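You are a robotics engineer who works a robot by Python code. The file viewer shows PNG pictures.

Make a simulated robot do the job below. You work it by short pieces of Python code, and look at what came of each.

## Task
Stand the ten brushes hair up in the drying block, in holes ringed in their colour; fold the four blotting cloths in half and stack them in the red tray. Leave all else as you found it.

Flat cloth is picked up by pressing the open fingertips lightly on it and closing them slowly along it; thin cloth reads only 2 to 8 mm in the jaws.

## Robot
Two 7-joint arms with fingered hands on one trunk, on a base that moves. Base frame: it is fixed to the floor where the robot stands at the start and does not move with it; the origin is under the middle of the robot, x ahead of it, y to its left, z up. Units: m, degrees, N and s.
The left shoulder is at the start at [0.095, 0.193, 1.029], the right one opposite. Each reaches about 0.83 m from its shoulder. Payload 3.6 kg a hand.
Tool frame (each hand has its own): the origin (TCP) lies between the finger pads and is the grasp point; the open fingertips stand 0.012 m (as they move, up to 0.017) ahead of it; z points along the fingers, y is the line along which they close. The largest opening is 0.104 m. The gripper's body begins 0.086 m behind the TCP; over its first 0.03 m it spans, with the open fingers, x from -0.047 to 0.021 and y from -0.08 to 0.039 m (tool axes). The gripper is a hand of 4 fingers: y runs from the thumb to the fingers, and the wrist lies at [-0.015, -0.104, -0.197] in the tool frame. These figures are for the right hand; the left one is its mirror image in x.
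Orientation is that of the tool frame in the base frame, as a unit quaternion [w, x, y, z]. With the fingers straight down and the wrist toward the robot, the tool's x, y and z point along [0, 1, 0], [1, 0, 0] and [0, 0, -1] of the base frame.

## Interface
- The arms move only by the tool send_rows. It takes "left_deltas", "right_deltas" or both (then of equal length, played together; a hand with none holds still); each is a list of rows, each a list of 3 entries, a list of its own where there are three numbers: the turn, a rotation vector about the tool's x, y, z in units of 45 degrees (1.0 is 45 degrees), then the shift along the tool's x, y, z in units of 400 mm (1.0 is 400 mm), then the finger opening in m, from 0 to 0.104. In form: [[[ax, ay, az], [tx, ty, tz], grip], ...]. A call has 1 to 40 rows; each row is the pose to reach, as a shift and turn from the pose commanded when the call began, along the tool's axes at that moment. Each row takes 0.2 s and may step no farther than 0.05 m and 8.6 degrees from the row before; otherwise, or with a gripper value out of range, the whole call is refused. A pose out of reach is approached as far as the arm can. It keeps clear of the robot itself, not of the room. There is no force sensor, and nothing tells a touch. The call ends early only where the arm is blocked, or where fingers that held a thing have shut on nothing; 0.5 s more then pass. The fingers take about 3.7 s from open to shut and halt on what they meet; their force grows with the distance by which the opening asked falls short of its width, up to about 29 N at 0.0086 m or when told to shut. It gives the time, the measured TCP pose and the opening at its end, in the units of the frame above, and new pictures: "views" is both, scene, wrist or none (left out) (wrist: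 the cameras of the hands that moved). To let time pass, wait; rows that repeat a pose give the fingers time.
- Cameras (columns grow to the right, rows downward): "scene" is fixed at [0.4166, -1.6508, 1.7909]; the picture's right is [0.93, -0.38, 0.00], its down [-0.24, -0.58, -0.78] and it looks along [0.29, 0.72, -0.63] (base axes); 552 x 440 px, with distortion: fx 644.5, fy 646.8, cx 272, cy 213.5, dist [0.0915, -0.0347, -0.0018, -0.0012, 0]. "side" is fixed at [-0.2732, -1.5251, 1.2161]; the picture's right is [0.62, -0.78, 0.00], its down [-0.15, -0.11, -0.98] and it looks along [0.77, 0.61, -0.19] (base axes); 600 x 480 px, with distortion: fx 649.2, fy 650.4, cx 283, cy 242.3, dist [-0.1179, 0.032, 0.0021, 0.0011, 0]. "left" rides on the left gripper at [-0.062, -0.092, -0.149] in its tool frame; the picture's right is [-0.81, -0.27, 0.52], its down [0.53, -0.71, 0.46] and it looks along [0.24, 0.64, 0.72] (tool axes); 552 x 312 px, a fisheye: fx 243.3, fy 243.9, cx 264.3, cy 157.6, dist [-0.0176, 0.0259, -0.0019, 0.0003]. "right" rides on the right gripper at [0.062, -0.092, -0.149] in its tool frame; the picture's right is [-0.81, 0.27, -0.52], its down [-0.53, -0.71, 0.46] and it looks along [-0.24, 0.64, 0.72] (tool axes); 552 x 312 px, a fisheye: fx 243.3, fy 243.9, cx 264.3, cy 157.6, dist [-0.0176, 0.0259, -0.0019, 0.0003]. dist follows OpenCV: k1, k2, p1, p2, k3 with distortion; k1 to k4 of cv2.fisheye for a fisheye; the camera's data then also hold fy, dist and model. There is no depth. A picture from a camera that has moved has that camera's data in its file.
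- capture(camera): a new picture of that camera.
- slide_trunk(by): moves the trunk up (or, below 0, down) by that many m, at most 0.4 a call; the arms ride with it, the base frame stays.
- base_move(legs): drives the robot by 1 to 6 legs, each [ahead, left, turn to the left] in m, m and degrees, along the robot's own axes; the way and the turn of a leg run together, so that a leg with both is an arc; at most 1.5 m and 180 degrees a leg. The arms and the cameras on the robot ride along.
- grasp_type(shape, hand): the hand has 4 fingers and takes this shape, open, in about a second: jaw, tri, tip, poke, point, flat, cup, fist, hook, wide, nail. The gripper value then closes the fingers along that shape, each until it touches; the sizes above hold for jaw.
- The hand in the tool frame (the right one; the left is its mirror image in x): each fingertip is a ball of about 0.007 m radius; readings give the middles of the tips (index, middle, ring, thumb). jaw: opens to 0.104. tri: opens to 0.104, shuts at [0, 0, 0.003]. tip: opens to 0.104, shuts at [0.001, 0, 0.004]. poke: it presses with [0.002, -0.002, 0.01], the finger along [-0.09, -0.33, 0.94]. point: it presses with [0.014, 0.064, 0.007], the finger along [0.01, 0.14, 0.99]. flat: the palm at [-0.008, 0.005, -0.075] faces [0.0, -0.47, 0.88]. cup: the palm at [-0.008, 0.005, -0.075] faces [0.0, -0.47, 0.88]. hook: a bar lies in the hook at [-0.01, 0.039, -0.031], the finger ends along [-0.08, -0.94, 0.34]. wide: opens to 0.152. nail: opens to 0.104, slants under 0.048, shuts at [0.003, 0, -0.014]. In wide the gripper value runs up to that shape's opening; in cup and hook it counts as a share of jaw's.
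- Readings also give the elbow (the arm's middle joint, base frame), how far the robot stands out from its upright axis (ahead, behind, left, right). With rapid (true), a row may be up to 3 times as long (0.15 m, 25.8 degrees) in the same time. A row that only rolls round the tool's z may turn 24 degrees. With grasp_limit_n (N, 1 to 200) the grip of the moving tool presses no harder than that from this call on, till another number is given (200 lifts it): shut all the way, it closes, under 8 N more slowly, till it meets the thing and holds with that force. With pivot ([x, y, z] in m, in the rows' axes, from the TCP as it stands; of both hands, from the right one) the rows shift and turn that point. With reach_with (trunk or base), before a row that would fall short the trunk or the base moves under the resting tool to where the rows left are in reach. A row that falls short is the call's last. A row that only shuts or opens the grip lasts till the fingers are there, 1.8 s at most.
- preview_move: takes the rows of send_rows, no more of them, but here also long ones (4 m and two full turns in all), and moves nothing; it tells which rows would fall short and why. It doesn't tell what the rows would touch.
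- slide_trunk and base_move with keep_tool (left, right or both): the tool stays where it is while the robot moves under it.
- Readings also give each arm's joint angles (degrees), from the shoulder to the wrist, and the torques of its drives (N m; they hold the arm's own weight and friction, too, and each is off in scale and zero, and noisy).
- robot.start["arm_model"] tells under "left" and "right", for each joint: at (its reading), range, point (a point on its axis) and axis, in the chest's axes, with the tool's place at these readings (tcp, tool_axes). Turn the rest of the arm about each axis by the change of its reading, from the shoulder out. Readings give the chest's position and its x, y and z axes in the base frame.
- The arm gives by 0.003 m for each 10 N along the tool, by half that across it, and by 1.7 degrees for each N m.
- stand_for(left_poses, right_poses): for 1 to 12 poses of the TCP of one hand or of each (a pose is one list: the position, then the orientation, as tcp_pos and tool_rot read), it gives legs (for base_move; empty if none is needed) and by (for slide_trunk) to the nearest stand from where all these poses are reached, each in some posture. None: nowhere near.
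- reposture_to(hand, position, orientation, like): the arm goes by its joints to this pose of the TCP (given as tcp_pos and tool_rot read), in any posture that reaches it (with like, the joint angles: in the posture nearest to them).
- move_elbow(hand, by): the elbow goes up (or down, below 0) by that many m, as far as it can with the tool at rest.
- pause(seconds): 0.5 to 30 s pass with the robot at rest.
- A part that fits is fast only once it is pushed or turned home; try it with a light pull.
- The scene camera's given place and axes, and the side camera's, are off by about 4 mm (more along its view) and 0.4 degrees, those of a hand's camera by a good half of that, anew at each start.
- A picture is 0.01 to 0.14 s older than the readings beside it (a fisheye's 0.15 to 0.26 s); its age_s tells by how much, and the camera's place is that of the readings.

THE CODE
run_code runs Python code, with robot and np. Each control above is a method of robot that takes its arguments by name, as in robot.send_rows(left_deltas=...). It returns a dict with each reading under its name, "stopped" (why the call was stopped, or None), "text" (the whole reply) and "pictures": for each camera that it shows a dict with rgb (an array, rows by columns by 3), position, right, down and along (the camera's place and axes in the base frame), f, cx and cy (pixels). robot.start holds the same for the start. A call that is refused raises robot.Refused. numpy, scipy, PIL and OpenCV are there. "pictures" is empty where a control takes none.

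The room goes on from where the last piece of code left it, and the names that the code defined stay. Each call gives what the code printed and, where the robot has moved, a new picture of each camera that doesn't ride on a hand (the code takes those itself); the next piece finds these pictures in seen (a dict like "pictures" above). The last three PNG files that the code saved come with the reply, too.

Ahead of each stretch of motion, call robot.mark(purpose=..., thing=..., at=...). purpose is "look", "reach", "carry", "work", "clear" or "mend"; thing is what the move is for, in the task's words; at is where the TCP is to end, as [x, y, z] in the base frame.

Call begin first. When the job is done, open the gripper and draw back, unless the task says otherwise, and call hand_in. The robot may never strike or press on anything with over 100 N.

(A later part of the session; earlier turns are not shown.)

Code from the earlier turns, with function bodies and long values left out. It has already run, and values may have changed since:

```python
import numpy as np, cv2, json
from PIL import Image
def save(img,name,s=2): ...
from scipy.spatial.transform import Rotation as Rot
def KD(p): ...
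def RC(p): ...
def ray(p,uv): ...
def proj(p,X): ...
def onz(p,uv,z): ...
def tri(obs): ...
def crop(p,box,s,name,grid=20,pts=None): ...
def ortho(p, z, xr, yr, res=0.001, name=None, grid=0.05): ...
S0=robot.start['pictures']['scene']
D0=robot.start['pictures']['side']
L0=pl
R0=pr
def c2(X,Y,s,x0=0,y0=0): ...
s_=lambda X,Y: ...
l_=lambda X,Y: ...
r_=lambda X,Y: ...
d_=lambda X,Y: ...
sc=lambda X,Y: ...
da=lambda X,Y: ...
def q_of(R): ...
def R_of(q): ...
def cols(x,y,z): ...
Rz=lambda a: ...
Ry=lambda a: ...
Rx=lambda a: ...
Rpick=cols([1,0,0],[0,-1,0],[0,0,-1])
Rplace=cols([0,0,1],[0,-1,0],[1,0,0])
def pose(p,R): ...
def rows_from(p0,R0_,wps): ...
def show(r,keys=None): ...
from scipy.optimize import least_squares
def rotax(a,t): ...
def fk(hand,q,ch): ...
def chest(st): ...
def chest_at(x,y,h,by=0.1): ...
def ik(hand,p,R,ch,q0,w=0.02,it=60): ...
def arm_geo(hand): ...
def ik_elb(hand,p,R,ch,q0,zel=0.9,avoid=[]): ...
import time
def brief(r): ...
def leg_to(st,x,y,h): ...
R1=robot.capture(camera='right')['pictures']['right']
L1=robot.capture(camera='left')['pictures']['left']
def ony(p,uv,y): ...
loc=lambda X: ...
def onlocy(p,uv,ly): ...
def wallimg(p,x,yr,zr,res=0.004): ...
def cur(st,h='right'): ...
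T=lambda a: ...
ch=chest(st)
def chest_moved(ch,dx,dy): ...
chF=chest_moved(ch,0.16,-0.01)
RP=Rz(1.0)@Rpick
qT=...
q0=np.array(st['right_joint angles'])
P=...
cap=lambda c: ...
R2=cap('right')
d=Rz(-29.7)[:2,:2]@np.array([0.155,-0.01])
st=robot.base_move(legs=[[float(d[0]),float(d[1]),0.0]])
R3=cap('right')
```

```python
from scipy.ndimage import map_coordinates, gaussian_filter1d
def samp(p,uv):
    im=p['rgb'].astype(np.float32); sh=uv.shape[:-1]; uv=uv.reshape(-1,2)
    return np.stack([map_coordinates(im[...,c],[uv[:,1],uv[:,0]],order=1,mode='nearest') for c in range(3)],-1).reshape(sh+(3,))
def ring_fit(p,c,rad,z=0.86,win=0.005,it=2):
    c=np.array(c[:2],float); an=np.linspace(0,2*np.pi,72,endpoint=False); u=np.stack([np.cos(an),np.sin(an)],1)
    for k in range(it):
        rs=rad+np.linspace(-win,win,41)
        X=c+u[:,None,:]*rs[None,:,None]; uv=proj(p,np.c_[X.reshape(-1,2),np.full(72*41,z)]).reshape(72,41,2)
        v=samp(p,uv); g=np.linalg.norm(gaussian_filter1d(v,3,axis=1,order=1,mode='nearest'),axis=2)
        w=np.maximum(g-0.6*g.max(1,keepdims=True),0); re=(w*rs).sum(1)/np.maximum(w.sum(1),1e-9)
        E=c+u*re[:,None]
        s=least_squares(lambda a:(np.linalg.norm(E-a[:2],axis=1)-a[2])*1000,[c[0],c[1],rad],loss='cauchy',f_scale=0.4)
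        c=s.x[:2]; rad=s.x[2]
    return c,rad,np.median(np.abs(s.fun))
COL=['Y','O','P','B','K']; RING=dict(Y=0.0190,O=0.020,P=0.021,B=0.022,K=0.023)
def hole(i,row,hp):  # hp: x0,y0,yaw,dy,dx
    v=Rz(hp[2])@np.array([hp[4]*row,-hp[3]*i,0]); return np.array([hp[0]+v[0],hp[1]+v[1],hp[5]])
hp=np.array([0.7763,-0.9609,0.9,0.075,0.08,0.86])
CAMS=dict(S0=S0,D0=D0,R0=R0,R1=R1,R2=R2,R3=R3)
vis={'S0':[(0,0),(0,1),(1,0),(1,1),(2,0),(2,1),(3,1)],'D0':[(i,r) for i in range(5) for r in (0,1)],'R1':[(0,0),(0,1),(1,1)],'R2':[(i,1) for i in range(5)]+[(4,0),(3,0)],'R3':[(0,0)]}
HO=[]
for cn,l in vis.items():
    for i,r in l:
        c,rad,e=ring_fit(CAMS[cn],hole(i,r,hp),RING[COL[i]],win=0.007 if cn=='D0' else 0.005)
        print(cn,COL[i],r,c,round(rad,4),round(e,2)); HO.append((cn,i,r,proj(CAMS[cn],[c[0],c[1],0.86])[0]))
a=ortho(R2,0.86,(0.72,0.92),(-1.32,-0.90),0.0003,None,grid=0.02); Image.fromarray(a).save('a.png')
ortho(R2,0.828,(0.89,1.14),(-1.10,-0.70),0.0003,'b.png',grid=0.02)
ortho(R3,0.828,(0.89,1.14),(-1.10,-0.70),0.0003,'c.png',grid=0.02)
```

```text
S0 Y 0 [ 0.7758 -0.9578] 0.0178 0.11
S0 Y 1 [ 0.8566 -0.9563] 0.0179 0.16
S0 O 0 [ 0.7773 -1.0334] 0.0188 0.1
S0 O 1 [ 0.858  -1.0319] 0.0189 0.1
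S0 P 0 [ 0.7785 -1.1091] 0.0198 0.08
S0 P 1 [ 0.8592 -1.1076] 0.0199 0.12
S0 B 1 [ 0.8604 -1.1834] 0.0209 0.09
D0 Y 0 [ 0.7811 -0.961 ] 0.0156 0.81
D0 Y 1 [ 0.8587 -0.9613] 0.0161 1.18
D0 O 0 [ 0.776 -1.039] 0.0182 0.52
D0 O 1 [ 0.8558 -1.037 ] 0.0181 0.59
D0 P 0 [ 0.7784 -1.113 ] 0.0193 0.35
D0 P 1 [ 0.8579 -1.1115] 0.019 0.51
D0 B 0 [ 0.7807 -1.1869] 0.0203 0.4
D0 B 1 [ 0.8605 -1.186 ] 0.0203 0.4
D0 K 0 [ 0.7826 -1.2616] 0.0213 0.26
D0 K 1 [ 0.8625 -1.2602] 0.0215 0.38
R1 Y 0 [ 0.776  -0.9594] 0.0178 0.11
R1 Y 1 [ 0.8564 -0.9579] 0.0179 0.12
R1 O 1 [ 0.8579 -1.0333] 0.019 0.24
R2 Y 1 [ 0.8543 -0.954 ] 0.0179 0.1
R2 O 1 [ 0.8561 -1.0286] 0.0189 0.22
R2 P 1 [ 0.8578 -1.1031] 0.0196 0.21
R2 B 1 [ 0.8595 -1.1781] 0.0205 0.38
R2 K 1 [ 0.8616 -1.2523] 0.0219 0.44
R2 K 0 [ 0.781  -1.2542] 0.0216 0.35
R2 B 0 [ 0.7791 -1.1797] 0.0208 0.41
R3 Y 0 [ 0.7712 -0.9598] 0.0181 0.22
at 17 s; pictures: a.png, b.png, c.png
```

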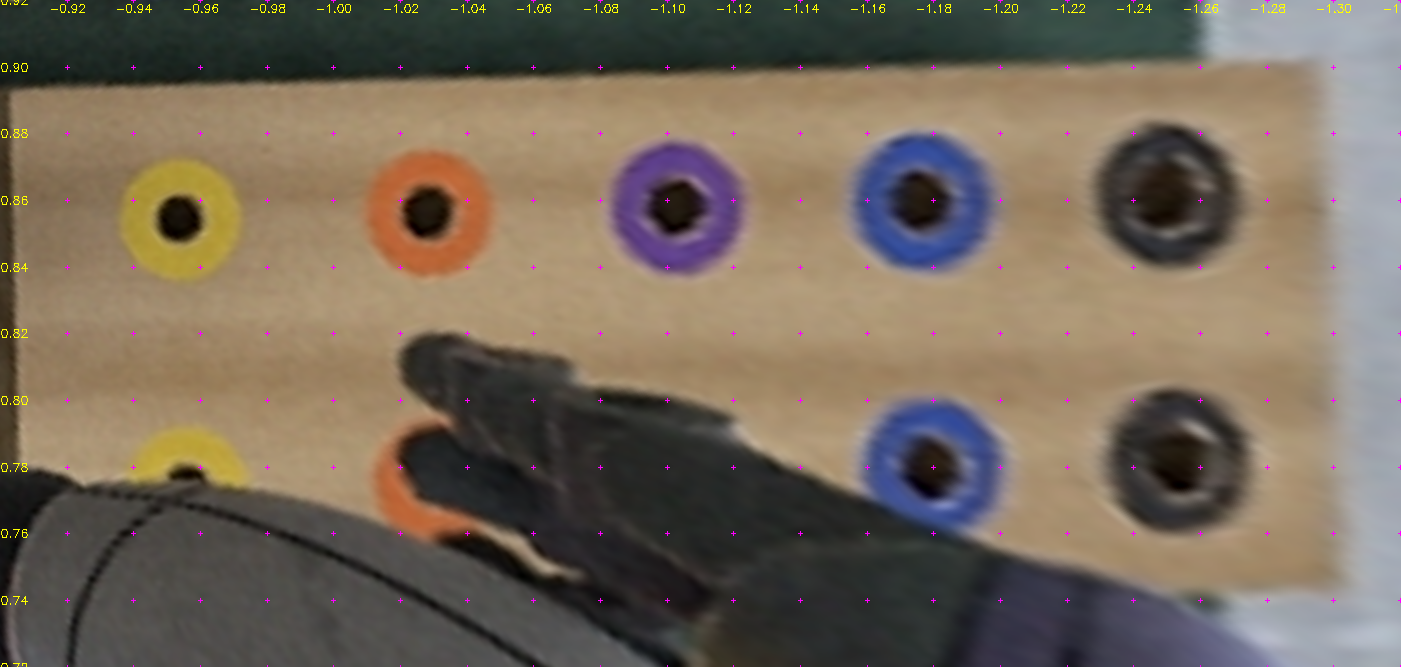

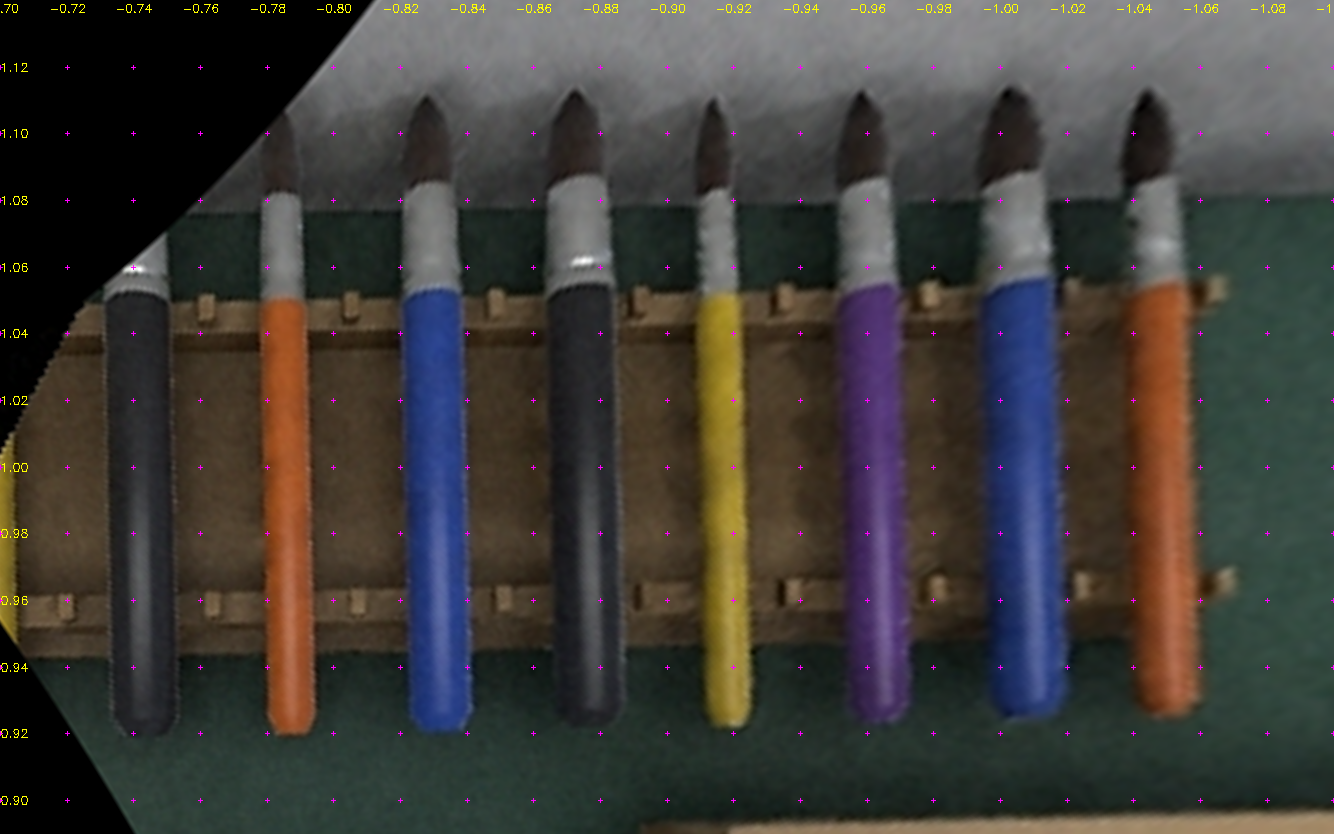

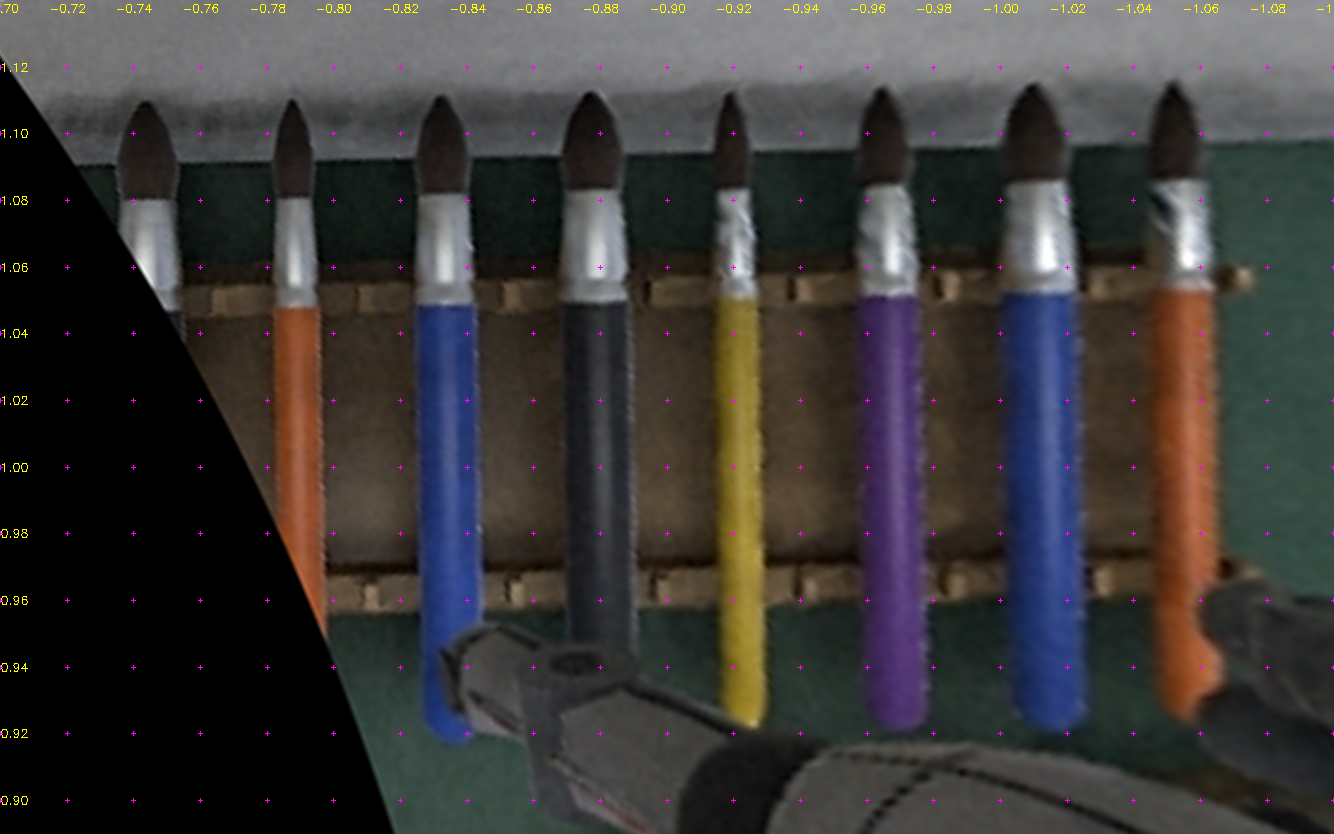

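```python
BC='PYKOBKYPBO'; DIA=dict(Y=0.012,O=0.014,P=0.016,B=0.018,K=0.020)
def rod_edges(p,A,B,r,ts,win=0.006,dbg=False):
    A=np.array(A,float);B=np.array(B,float);a=(B-A)/np.linalg.norm(B-A); out=[]
    ds=0.0001; ss=np.arange(-(r+win+0.003),r+win+0.003,ds)
    for t in ts:
        X=A+t*(B-A); v=X-p['position']; n=np.cross(a,v); n/=np.linalg.norm(n)
        pix=np.linalg.norm(v)/p['f']
        G=X+ss[None,:,None]*n+np.linspace(-0.003,0.003,5)[:,None,None]*a
        uv=proj(p,G.reshape(-1,3)).reshape(5,-1,2)
        if uv.min()<1 or uv[...,0].max()>p['rgb'].shape[1]-2 or uv[...,1].max()>p['rgb'].shape[0]-2: continue
        val=samp(p,uv).mean(0)
        g=np.linalg.norm(gaussian_filter1d(val,0.5*pix/ds,axis=0,order=1,mode='nearest'),axis=1)
        k=int(round(r/ds)); m=len(ss)//2; w=int(win/ds)
        cs=np.arange(m-w,m+w); sc_=np.sqrt(g[cs-k]*g[cs+k]); c=cs[np.argmax(sc_)]
        hw=max(int(0.9*pix/ds),6); ed=[]
        for e in (c-k,c+k):
            sl=slice(max(e-hw,0),e+hw+1); gg=np.maximum(g[sl]-0.5*g[sl].max(),0); ed.append((gg*ss[sl]).sum()/gg.sum())
        mid=(ed[0]+ed[1])/2
        out.append((proj(p,X+mid*n)[0],mid,ed[1]-ed[0],sc_.max(),t))
    return out
def brush0(i):
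    r=DIA[BC[i]]/2; A=np.array([0.920+0.0007*i,-0.6595-0.0441*i,0.82+r]); return A,A+0.13*np.array([1,0.018,0]),r
RO=[]
for cn,idx,ts in [('S0',range(10),np.linspace(0.1,0.9,7)),('R1',range(7),np.linspace(0.1,0.9,7)),('R2',range(2,10),np.linspace(0.1,0.9,7)),('R3',range(3,10),np.linspace(0.42,0.9,6)),('D0',range(5),np.linspace(0.2,0.8,5))]:
    for i in idx:
        A,B,r=brush0(i); o=rod_edges(CAMS[cn],A,B,r,ts,win=0.007)
        if len(o): print(cn,i,np.round([1000*a[1] for a in o],1),np.round(np.median([a[2] for a in o])*1000,1))
        RO+=[(cn,i,a[0]) for a in o]
```

```text
S0 0 [ 1.2  2.  -5.3  2.3  3.   2.8  2.4] 15.5
S0 1 [2.3 2.2 3.1 3.1 2.8 2.6 3.2] 10.8
S0 2 [-1.4  2.9 -3.8  1.3  1.6  2.4  2.1] 19.3
S0 3 [1.8 1.5 2.3 2.2 2.  2.2 1.8] 13.2
S0 4 [0.9 1.7 1.2 1.7 1.2 1.2 1.5] 18.0
S0 5 [-0.4  4.7 -4.9  2.1  1.8  1.8 -0.5] 19.7
S0 6 [1.4 1.2 1.5 1.3 1.3 1.1 1.5] 11.5
S0 7 [ 0.9  0.6 -7.6  1.   0.8  0.6  0.9] 15.9
S0 8 [1.  0.  0.7 0.4 0.6 0.2 0.1] 18.0
S0 9 [0.4 0.4 0.5 0.4 0.4 0.4 0.3] 13.9
R1 0 [-1.4  0.3  4.   4.1  3.9 -0.6 -0.4] 15.9
R1 1 [0.  0.3 0.2 0.9 0.7 0.9 0.8] 11.5
R1 2 [ 7.6  6.6 -0.4 -0.5 -0.6  0.1 -1.3] 18.6
R1 3 [-0.1 -0.3  0.4  0.2  0.1  0.5  0.2] 13.8
R1 4 [-0.5 -0.1  0.2 -0.2 -0.5 -0.2 -0.4] 17.9
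R1 5 [-7.4 -0.1 -0.1 -0.1  0.1  0.3 -0.6] 18.9
R1 6 [-0.2 -0.2  0.3  0.  -0.  -0.1 -0.4] 11.5
R2 2 [3.3 3.4 3.6 4.2 3.8 3.8 4.7] 19.4
R2 3 [4.2 4.2 4.3 4.3 4.5 4.5 4.6] 13.9
R2 4 [3.8 3.7 3.7 3.7 4.  4.2 4.5] 18.1
R2 5 [3.6 4.4 4.6 3.3 3.3 4.7 5.5] 19.7
R2 6 [4.  4.1 4.  4.5 4.4 4.7 4.9] 11.5
R2 7 [ 3.8  3.6 -3.4  4.   4.2  4.9  4.5] 15.8
R2 8 [3.7 3.7 3.8 3.8 3.8 4.1 4.6] 17.8
R2 9 [3.6 3.7 3.6 3.7 3.3 4.  4. ] 13.0
R3 3 [0.6 0.7 0.6] 14.0
R3 4 [ 0.1 -0.3 -0.   0.4 -0.1  0.2] 18.1
R3 5 [-0.9 -0.8 -1.  -0.9 -0.9 -0.9] 19.8
R3 6 [ 0.  -0.1 -0.2 -0.1  0.2 -0.1] 11.4
R3 7 [-0.5 -0.3 -1.  -0.4 -0.4 -0.4] 16.0
R3 8 [-1.1 -0.8 -1.  -1.  -0.7 -0.4] 17.9
R3 9 [-0.2 -0.7 -1.2 -1.5 -0.8 -1.1] 13.5
D0 0 [-2.1  2.3 -5.5 -6.3 -7.6] 15.9
D0 1 [ 1.  -2.2 -4.3 -4.  -4.1] 11.5
D0 2 [ 6.8 -3.9 -4.5 -5.8 -7.6] 20.4
D0 3 [ 1.6 -2.3 -4.9 -4.5 -4.1] 14.4
D0 4 [-3.  -3.9 -4.  -3.5 -4. ] 18.4
at 17 s; pictures: none, as the robot has not moved
```

```python
CAMT=np.array([0.062,-0.092,-0.149])
def adj(p,dt,dr,world=None):
    # dt (m), dr (rad) in camera axes; world: (dx,dy,dz,dyaw,pivot)
    q=dict(p); Rm=RC(p); q['position']=p['position']+Rm.T@dt; Rm=(Rm.T@Rot.from_rotvec(dr).as_matrix()).T
    if world is not None:
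        W=Rz(np.degrees(world[3])); piv=world[4]
        q['position']=piv+W@(q['position']-piv)+np.array(world[:3]); Rm=Rm@W.T
    q['right'],q['down'],q['along']=Rm; return q
CAMS.update(L0=L0,L1=L1)
STAND=dict(R0=0,L0=0,R1=1,R2=1,L1=1); PIV=[np.zeros(3),np.array([0.22,-0.6,0])]
nm_of={id(S0):'S0',id(D0):'D0',id(L0):'L0',id(R0):'R0'}
PO=[(k,nm_of[id(p)],np.array(uv)) for k,o in P.items() if k.split()[0] in('blue','pink','white','yel') for p,uv in o] if isinstance(P,dict) else None
if PO is None:
    Pd={'blue NL':[s_(165,367),l_(901,582)],'blue FL':[s_(410,324),l_(711,251),d_(402,260)],'blue FR':[s_(466,449),l_(937,106),r_(364,8),d_(666,335)],'blue NR':[s_(196,502),r_(143,123),d_(220,443)],
'pink NL':[s_(436,316),l_(684,232)],'pink FL':[s_(654,269),l_(568,104),d_(765,175)],'pink FR':[s_(746,376),l_(724,2),d_(1044,226)],'pink NR':[s_(512,434),l_(890,83),d_(726,314)],
'white NL':[s_(209,532),r_(196,153),d_(285,461)],'white FL':[s_(480,465),l_(952,90),r_(390,20),d_(712,340)],'white NR':[s_(273,705),r_(535,359),d_(655,575)],
'yel NL':[s_(524,452),l_(910,69),r_(409,6),d_(772,321)],'yel FL':[s_(766,399),d_(1100,235)],'yel FR':[s_(873,540),r_(629,67)],'yel NR':[s_(607,605),r_(599,135)]}
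    PO=[(k,nm_of[id(p)],np.array(uv)) for k,o in Pd.items() for p,uv in o]
for k,uv in [('yel NL',(96,86)),('yel FL',(451,28)),('yel FR',(591,266)),('yel NR',(178,387)),('white FL',(27,105)),('pink NR',(85,56))]:
    PO.append((k,'R1',np.array(c2(uv[0],uv[1],4,40,30))))
for k,uv in [('pink FL',(580,270)),('pink FR',(752,237)),('pink NR',(769,443)),('pink NL',(559,451)),('yel FL',(786,229)),('yel FR',(970,206)),('yel NR',(1022,418)),('yel NL',(797,438)),('blue FL',(560,478)),('blue FR',(774,488)),('white FL',(803,482))]:
    PO.append((k,'L1',np.array(c2(uv[0],uv[1],2))))
PK=sorted({k for k,_,_ in PO})
P0={k:onz(S0,[uv for kk,cn,uv in PO if kk==k and cn=='S0'][0],0.8)[0][:2] for k in PK}
EXTRA=[]   # further residual functions f(cams,prm)
class Prm: pass
def unpack(x):
    m=Prm(); i=0
    def take(n,s):
        nonlocal i; v=x[i:i+n]*np.array(s); i+=n; return v
    s6=lambda a,b,c:[a,a,b]+[np.radians(c)]*3
    m.S=take(6,s6(.003,.006,.3)); m.D=take(6,s6(.003,.006,.3)); m.R=take(6,s6(.0015,.002,.2)); m.L=take(6,s6(.0015,.002,.2))
    m.st=[take(4,[.003,.003,.0003,np.radians(.2)]) for k in range(2)]
    m.hp=hp+take(6,[.01,.01,1,.001,.001,.005]); m.zt=0.8+take(1,[.005])[0]; m.rail=take(1,[.005])[0]
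    m.b=take(20,[.005]*20).reshape(10,2); m.P={k:P0[k]+take(2,[.02,.02]) for k in PK}
    m.view={k:take(6,[.0004]*3+[np.radians(.05)]*3) for k in VIEWS}
    m.n=i; return m
def camof(m,cn):
    p=CAMS[cn]; d=getattr(m,cn[0])
    if cn in m.view: d=d+m.view[cn]
    return adj(p,d[:3],d[3:],None if cn not in STAND else list(m.st[STAND[cn]])+[PIV[STAND[cn]]])
def brushm(m,i):
    A,B,r=brush0(i); return A+[0,m.b[i,0],m.rail],B+[0,m.b[i,1],m.rail],r
def line_res(p,uv,A,B):
    d=ray(p,uv); n=np.cross(A-p['position'],B-p['position']); n/=np.linalg.norm(n); return (d@n)*p['f']
def resid(x,parts=False):
    m=unpack(x); C={cn:camof(m,cn) for cn in CAMS}; out=[]
    out.append(np.concatenate([(proj(C[cn],hole(i,r,m.hp))[0]-uv)/0.2 for cn,i,r,uv in HO]))
    out.append(np.concatenate([(proj(C[cn],list(m.P[k])+[m.zt+0.001])[0]-uv)/0.6 for k,cn,uv in PO]))
    out.append(np.concatenate([line_res(C[cn],uvs,*brushm(m,i)[:2])/0.5 for (cn,i),uvs in ROG.items()]))
    for f in EXTRA: out.append(f(C,m))
    out.append(np.array([(m.hp[5]-m.zt-0.06)/0.001]))
    if parts: return out
    r=np.concatenate(out); r=np.sign(r)*np.sqrt(4*np.log1p(r**2/4))
    return np.r_[r,x]
def run_ba(x0=None):
    global VIEWS,ROG,M,XBA
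    VIEWS=[k for k in CAMS if k[0] in 'RL']; ROG={}
    for cn,i,uv in RO: ROG.setdefault((cn,i),[]).append(uv)
    n=unpack(np.zeros(2000)).n; x=np.zeros(n)
    if x0 is not None: x[:len(x0)]=x0
    s=least_squares(resid,x,max_nfev=25); XBA=s.x; M=unpack(s.x)
    print('med res',[round(float(np.median(np.abs(a))),2) for a in resid(s.x,True)])
    f=lambda d:(np.round(d[:3]*1000,1),np.round(np.degrees(d[3:]),2))
    print('S',f(M.S),'D',f(M.D),'R',f(M.R),'L',f(M.L)); print('stands',[f(a) for a in M.st]); print('holes',M.hp,'table',M.zt,'rail',0.82+M.rail)
t=time.time(); run_ba(); print(time.time()-t)
for i in range(10): print(i,BC[i],*brushm(M,i))
```

```text
med res [0.26, 0.27, 0.28, 0.48]
S (array([-0.1,  1.1,  5.3]), array([-0.03,  0.03, -0.08])) D (array([-1.1, -0.2, -7. ]), array([ 0.16, -0.15,  0.15])) R (array([ 0. , -0.9, -0.2]), array([ 0.18, -0.18,  0.05])) L (array([-0.4, -1.2,  3.1]), array([-0.04, -0.24, -0.06]))
stands [(array([ 0. , -0.3, -0.1]), array([-0.17])), (array([ 0.5, -1.1,  0.2]), array([-0.19]))]
holes [ 0.7753 -0.9599  1.1127  0.075   0.0802  0.8613] table 0.800865560767888 rail 0.8213836829000868
14.450342655181885
0 P [ 0.92   -0.6602  0.8294] [ 1.05   -0.6573  0.8294] 0.008
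1 Y [ 0.9207 -0.7038  0.8274] [ 1.0507 -0.7005  0.8274] 0.006
2 K [ 0.9214 -0.7491  0.8314] [ 1.0514 -0.7459  0.8314] 0.01
3 O [ 0.9221 -0.7924  0.8284] [ 1.0521 -0.7895  0.8284] 0.007
4 B [ 0.9228 -0.8369  0.8304] [ 1.0528 -0.8339  0.8304] 0.009
5 K [ 0.9235 -0.8808  0.8314] [ 1.0535 -0.8786  0.8314] 0.01
6 Y [ 0.9242 -0.9246  0.8274] [ 1.0542 -0.9218  0.8274] 0.006
7 P [ 0.9249 -0.9691  0.8294] [ 1.0549 -0.9661  0.8294] 0.008
8 B [ 0.9256 -1.013   0.8304] [ 1.0556 -1.0106  0.8304] 0.009
9 O [ 0.9263 -1.0568  0.8284] [ 1.0563 -1.0549  0.8284] 0.007
at 17 s; pictures: none, as the robot has not moved
```

```python
from scipy.interpolate import CubicHermiteSpline, PchipInterpolator
def hermite(ts,Y):
    ts=np.array(ts);Y=np.array(Y,float)
    d=PchipInterpolator(ts,Y,axis=0).derivative()(ts) if len(ts)>2 else np.zeros_like(Y)
    d[0]=0;d[-1]=0; return CubicHermiteSpline(ts,Y,d,axis=0)
def plan(p0,R0_,g0,wps,v=0.16,w=30.,times=None):
    # wps: (p,R,g[,speed]) -> list of (p,R,g) every 0.2 s
    Y=[np.r_[p0,0,0,0,g0]]; ts=[0]; Rp=R0_
    for k,wp in enumerate(wps):
        p,R,g=wp[:3]; vv=wp[3] if len(wp)>3 else v
        y=np.r_[p,Rot.from_matrix(R0_.T@R).as_rotvec(),g]
        dt=max(np.linalg.norm(y[:3]-Y[-1][:3])/vv,np.degrees(Rot.from_matrix(Rp.T@R).magnitude())/w,abs(g-Y[-1][6])/0.027,0.2)
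        if k==0: dt+=0.15
        if k==len(wps)-1: dt+=0.15
        ts.append(ts[-1]+dt); Y.append(y); Rp=R
    if times is not None: ts=[0]+list(times)
    f=hermite(ts,Y); n=max(1,int(np.ceil(ts[-1]/0.2-1e-6)))
    while True:
        Z=f(np.linspace(0,ts[-1],n+1)); Rs=Rot.from_rotvec(Z[:,3:6])
        if np.linalg.norm(np.diff(Z[:,:3],axis=0),axis=1).max()<0.048 and np.degrees((Rs[:-1].inv()*Rs[1:]).magnitude()).max()<8.4: break
        n+=1
    return [(Z[i,:3],R0_@Rs[i].as_matrix(),float(np.clip(Z[i,6],0,0.104))) for i in range(1,n+1)]
GR=dict(left=0.104,right=0.104)
def go(path,hand='right',views='none',check=True,quiet=False,**kw):
    global st
    while len(path):
        part,path=path[:40],path[40:]
        p0,R0_=cur(st,hand); rows=rows_from(p0,R0_,part)
        if check:
            pv=robot.preview_move(**{hand+'_deltas':rows})
            if 'every row is in reach' not in pv['text']: print('PREVIEW',pv['text']); raise RuntimeError('reach')
        st=robot.send_rows(**{hand+'_deltas':rows},views=views,**kw); GR[hand]=part[-1][2]
        p,R=cur(st,hand)
        if not quiet or st['stopped']: print('n',len(part),'t',st['clock'],'stop',st['stopped'],'pos',p,'err mm',np.round((p-part[-1][0])*1000,1),'deg',np.round(Rot.from_matrix(R@part[-1][1].T).as_rotvec(degrees=True),2),'open',st[hand+'_opening'],'q',st[hand+'_joint angles'],'elb',st[hand+'_elbow'],'chest z',st['chest position'][2])
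        if st['stopped']: raise RuntimeError(st['stopped'])
    return st
def move(wps,hand='right',v=0.16,w=30.,**kw):
    p0,R0_=cur(st,hand); return go(plan(p0,R0_,GR[hand],wps,v,w),hand,**kw)
def fixR(p): return adj(p,M.R[:3],M.R[3:])
def fixL(p): return adj(p,M.L[:3],M.L[3:])
def fixS(p): return adj(p,M.S[:3],M.S[3:])
def fixD(p): return adj(p,M.D[:3],M.D[3:])
def grasp_pose(i):
    A,B,r=brushm(M,i); a=(B-A)/np.linalg.norm(B-A)
    return A+0.099*a-np.array([0,0,0.001]),Rz(np.degrees(np.arctan2(a[1],a[0])))@Rpick
gp,gR=grasp_pose(5); print(gp)
robot.mark(purpose="reach",thing="black brush",at=[float(a) for a in gp])
move([(gp+[0,0,0.035],gR,0.030)])
R4=cap('right'); print(st['right_fingertips'])
p,R=cur(st); tips=p+np.array(st['right_fingertips'])@R.T
A,B,r=brushm(M,5)
crop(R4,(120,80,400,312),4,'a.png',pts=proj(fixR(R4),np.r_[tips,[A,B,gp,p]]))
for i in range(4,9):
    A,B,r=brushm(M,i); o=rod_edges(fixR(R4),A,B,r,np.linspace(0.6,1.15,6),win=0.004); print(i,np.round([1000*a[1] for a in o],1))
```

```text
[ 1.0225 -0.8791  0.8304]
n 16 t 20.2 stop None pos [ 1.0232 -0.8796  0.8654] err mm [ 0.7 -0.5  0. ] deg [-0.   0.  -0.2] open 0.0468 q [63.3, 5.0, 52.7, 67.8, 114.7, 84.7, -113.2] elb [0.732, -0.686, 1.04] chest z 1.2576
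[[0.0058, 0.049, 0.0045], [-0.0107, 0.0213, 0.0029], [-0.0266, 0.0268, 0.0003], [-0.0004, -0.0208, 0.0027]]
4 [1.4 0.5 1.2 0.8 0.8 0.7]
5 [2.8 2.2 1.9 0.3 1.4 1.3]
6 [0.5 0.8 0.7 0.9 1.  1. ]
7 [0.4 0.9 0.3 0.3 0.8 0.7]
8 [-2.   0.3  0.2  0.3  0.8  0.9]
at 20 s; pictures: scene, side, a.png
```

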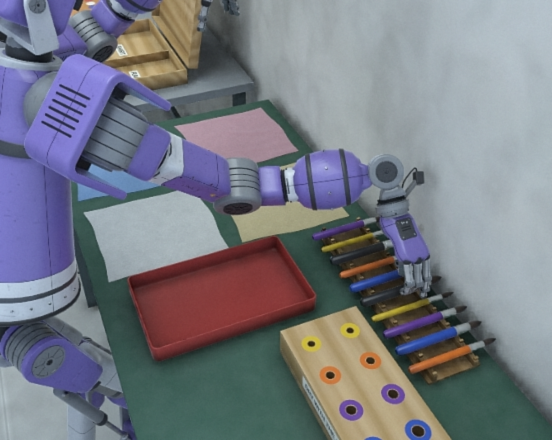

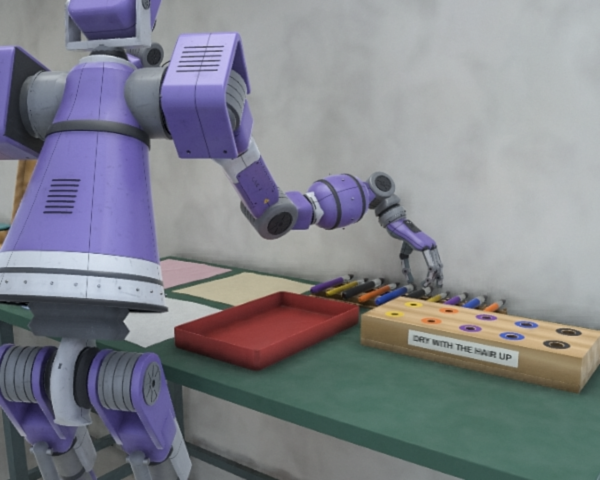

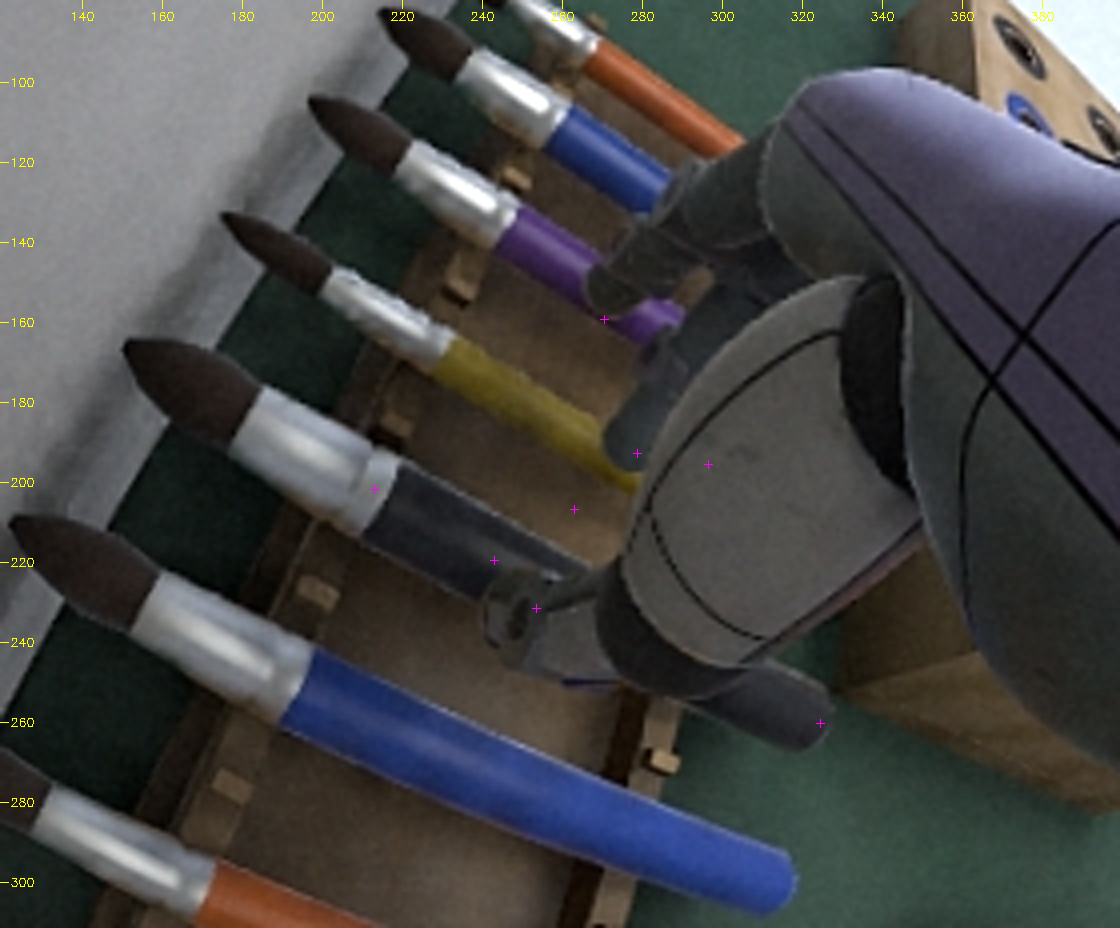

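```python
r=robot.capture(camera='right'); print(r['text']); R4=r['pictures']['right']
crop(R4,(120,80,400,312),4,'a.png')
crop(cap('side'),(360,190,480,320),7,'b.png')
```

```text
taken
at 21 s; pictures: a.png, b.png
```

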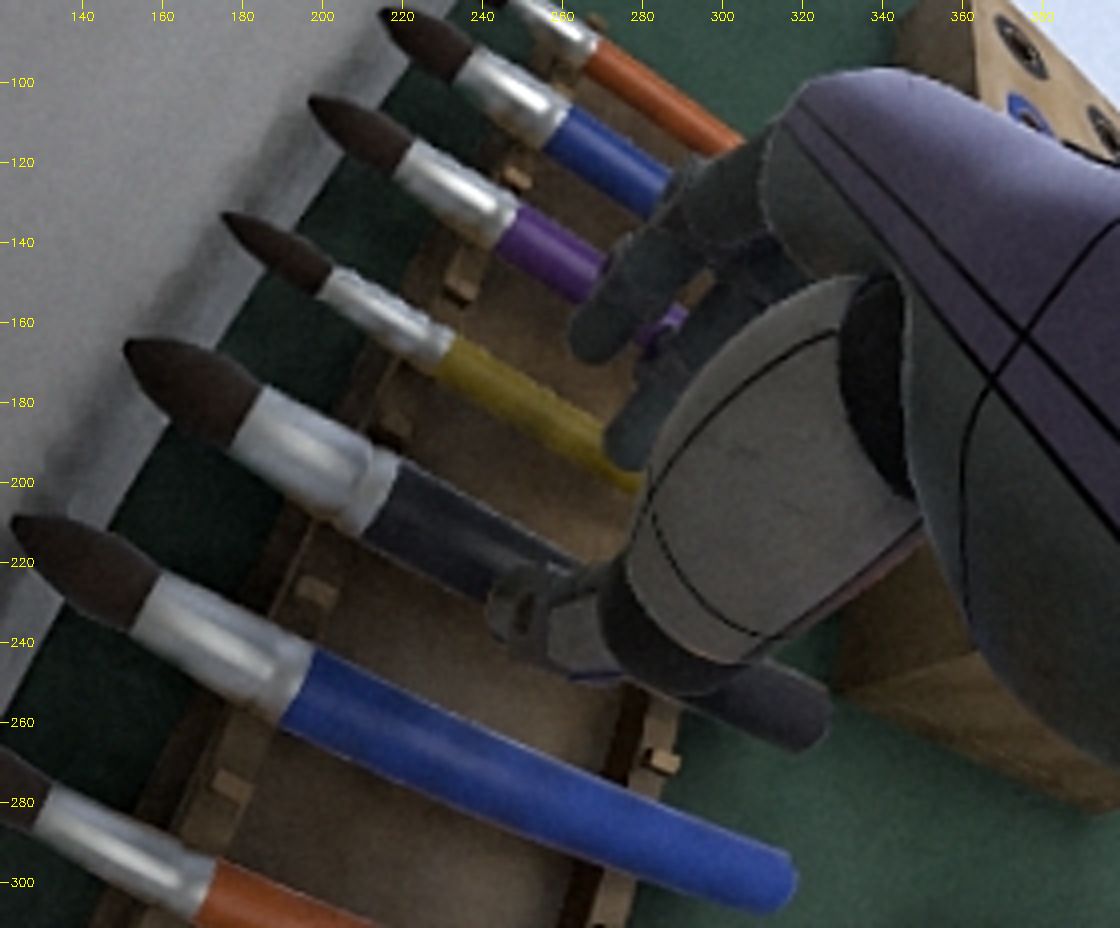

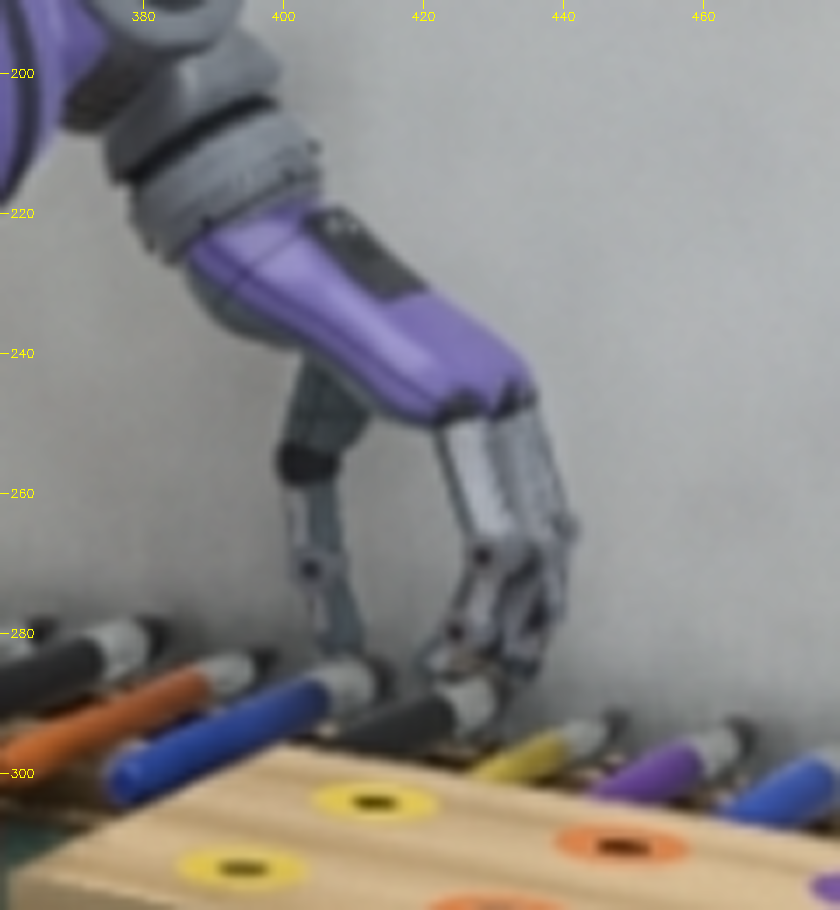

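```python
st=robot.pause(seconds=1.0); print(st['right_fingertips'],st['right_opening'],st['clock'],st['right_tcp_pos'])
R4=cap('right');p,R=cur(st); tips=p+np.array(st['right_fingertips'])@R.T
crop(R4,(120,80,400,312),4,'a.png',pts=proj(fixR(R4),tips))
D=cap('side');crop(D,(360,190,480,320),7,'b.png',pts=proj(fixD(D),tips))
S=cap('scene');crop(S,(360,200,480,330),7,'c.png',pts=proj(fixS(S),tips))
```

```text
[[0.0058, 0.022, 0.0038], [-0.011, 0.022, 0.0038], [-0.0263, 0.0217, 0.0], [0.0001, -0.0227, 0.0038]] 0.0298 21.7 [1.0231, -0.8793, 0.8654]
at 22 s; pictures: scene, side, a.png, b.png, c.png
```

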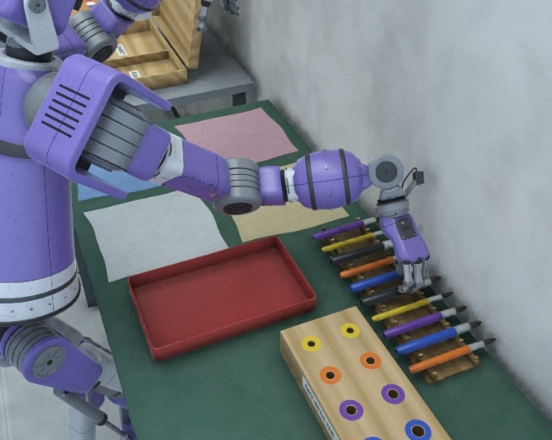

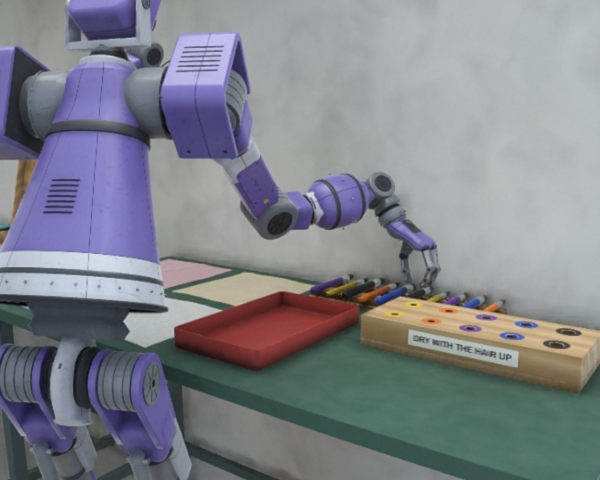

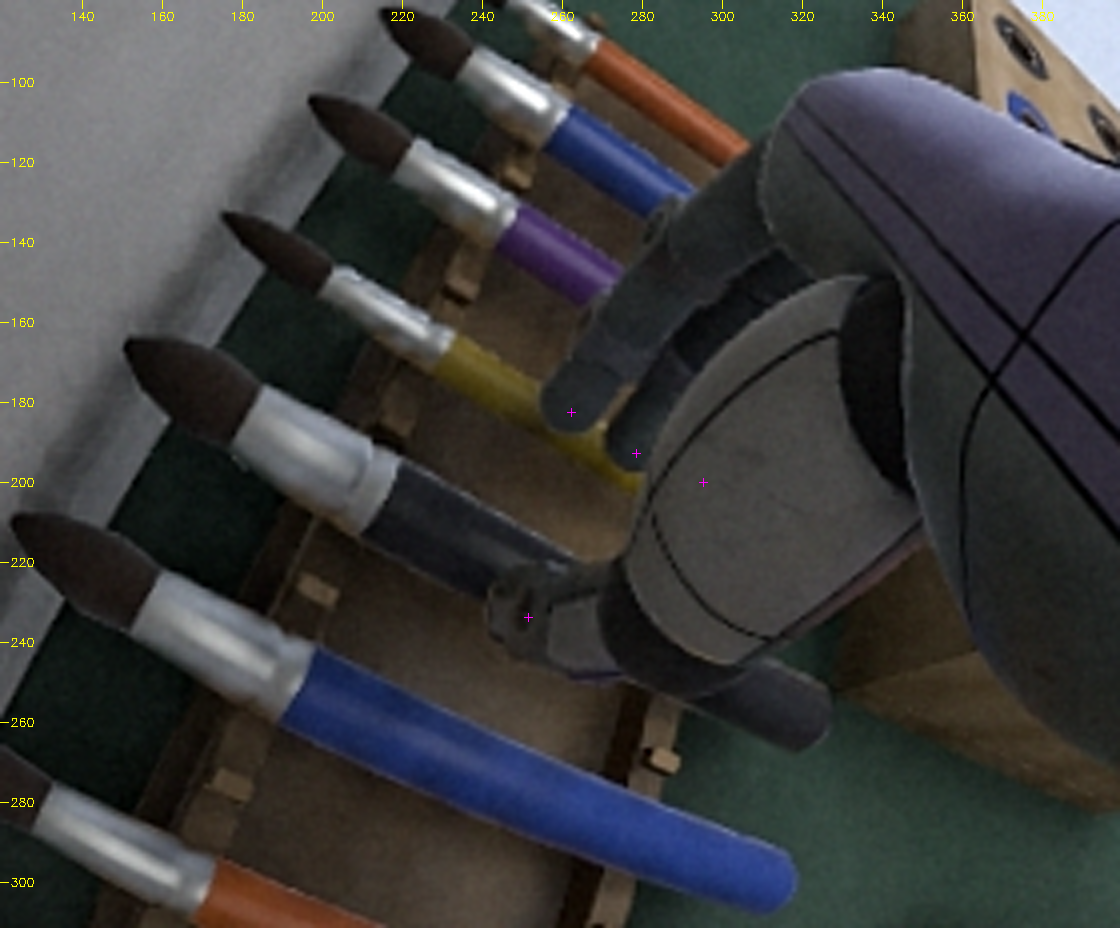

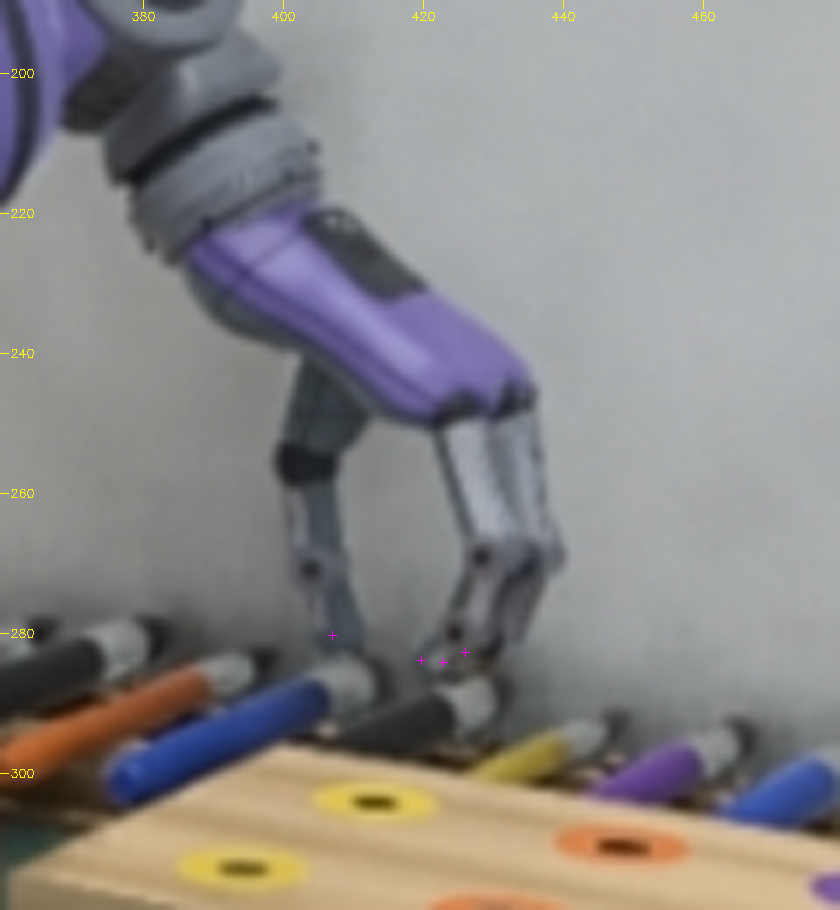

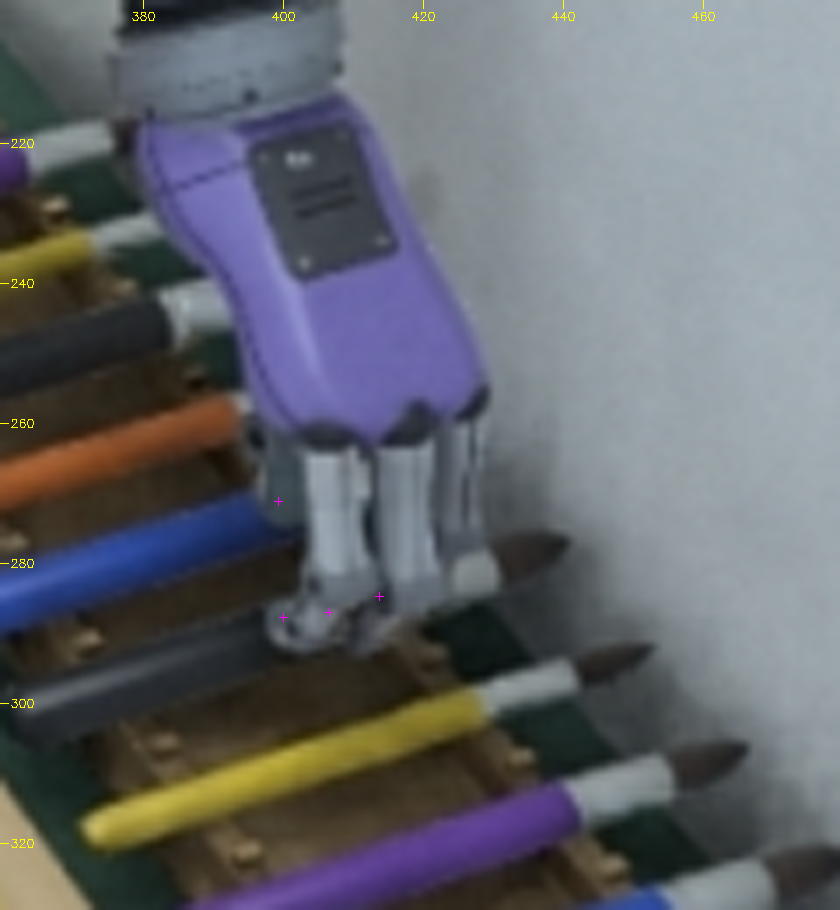

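```python
def ontool(cam,uv,p,R,ax,val):
    o=R.T@(cam['position']-p); d=R.T@ray(cam,uv)[0]; return o+d*(val-o[ax])/d[ax]
for nm,uv,xv in [('ring PIP',c2(483,555,7,360,190),-0.037),('ring DIP',c2(455,633,7,360,190),-0.035),('ring MCP',c2(460,405,7,360,190),-0.033),('thumb IP',c2(312,568,7,360,190),-0.008),('thumb MCP',c2(308,465,7,360,190),0),('idx PIP back',c2(565,553,7,360,190),0.012),('idx DIP back',c2(528,640,7,360,190),0.012),('palm back',c2(532,370,7,360,190),0.01)]:
    print(nm,ontool(fixD(D),uv,p,R,0,xv))
print(tri([(fixD(D),c2(455,633,7,360,190)),(fixS(S),c2(278,633,7,360,200))])[0]-p)
```

```text
ring PIP [-0.037   0.0463 -0.0394]
ring DIP [-0.035   0.037  -0.0128]
ring MCP [-0.033   0.0347 -0.0847]
thumb IP [-0.008  -0.0269 -0.0197]
thumb MCP [ 0.     -0.0337 -0.0516]
idx PIP back [ 0.012   0.0521 -0.0319]
idx DIP back [ 0.012   0.0407 -0.0017]
palm back [ 0.01    0.039  -0.0898]
[-0.0395 -0.0394  0.0144]
at 22 s; pictures: none, as the robot has not moved
```

```python
def grasp_pose(i,roll=10,dy=0.0007):
    A,B,r=brushm(M,i); a=(B-A)/np.linalg.norm(B-A)
    return A+0.099*a+np.array([0,dy,-0.001]),Rz(np.degrees(np.arctan2(a[1],a[0])))@Rx(-roll)@Rpick
def grip(g,hand='right',n=1,**kw):
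    global st
    st=robot.send_rows(**{hand+'_deltas':[[[0,0,0],[0,0,0],g]]*n},views='none',**kw); GR[hand]=g
    print('grip t',st['clock'],st['stopped'],st[hand+'_opening'],st[hand+'_fingertips'],st[hand+'_tcp_pos'])
gp,gR=grasp_pose(5)
move([(gp+[0,0.002,0.018],gR,0.027,0.04),(gp,gR,0.027,0.04)])
print(st['right_fingertips'])
R5=cap('right')
grip(0.0,grasp_limit_n=10)
R6=cap('right');p,R=cur(st); tips=p+np.array(st['right_fingertips'])@R.T
a=crop(R5,(140,120,400,312),3,None);b=crop(R6,(140,120,400,312),3,None,pts=proj(fixR(R6),tips));Image.fromarray(np.hstack([a,b])).save('a.png')
S=cap('scene');crop(S,(350,220,480,350),6,'c.png')
```

```text
n 6 t 23.3 stop None pos [ 1.0221 -0.8784  0.83  ] err mm [-0.4 -0.  -0.4] deg [0.01 0.22 0.24] open 0.0278 q [59.8, 4.8, 48.4, 58.8, 107.8, 80.3, -100.7] elb [0.721, -0.689, 1.028] chest z 1.2576
[[0.0061, 0.0213, 0.0035], [-0.0118, 0.0193, 0.0041], [-0.0278, 0.0215, -0.0008], [0.0, -0.0215, 0.0025]]
grip t 24.8 None 0.0128 [[0.0056, 0.0134, 0.0037], [-0.0123, 0.0122, 0.0047], [-0.0272, 0.0115, 0.0001], [0.0009, -0.0166, 0.0021]] [1.0223, -0.8783, 0.83]
at 25 s; pictures: scene, side, a.png, c.png
```

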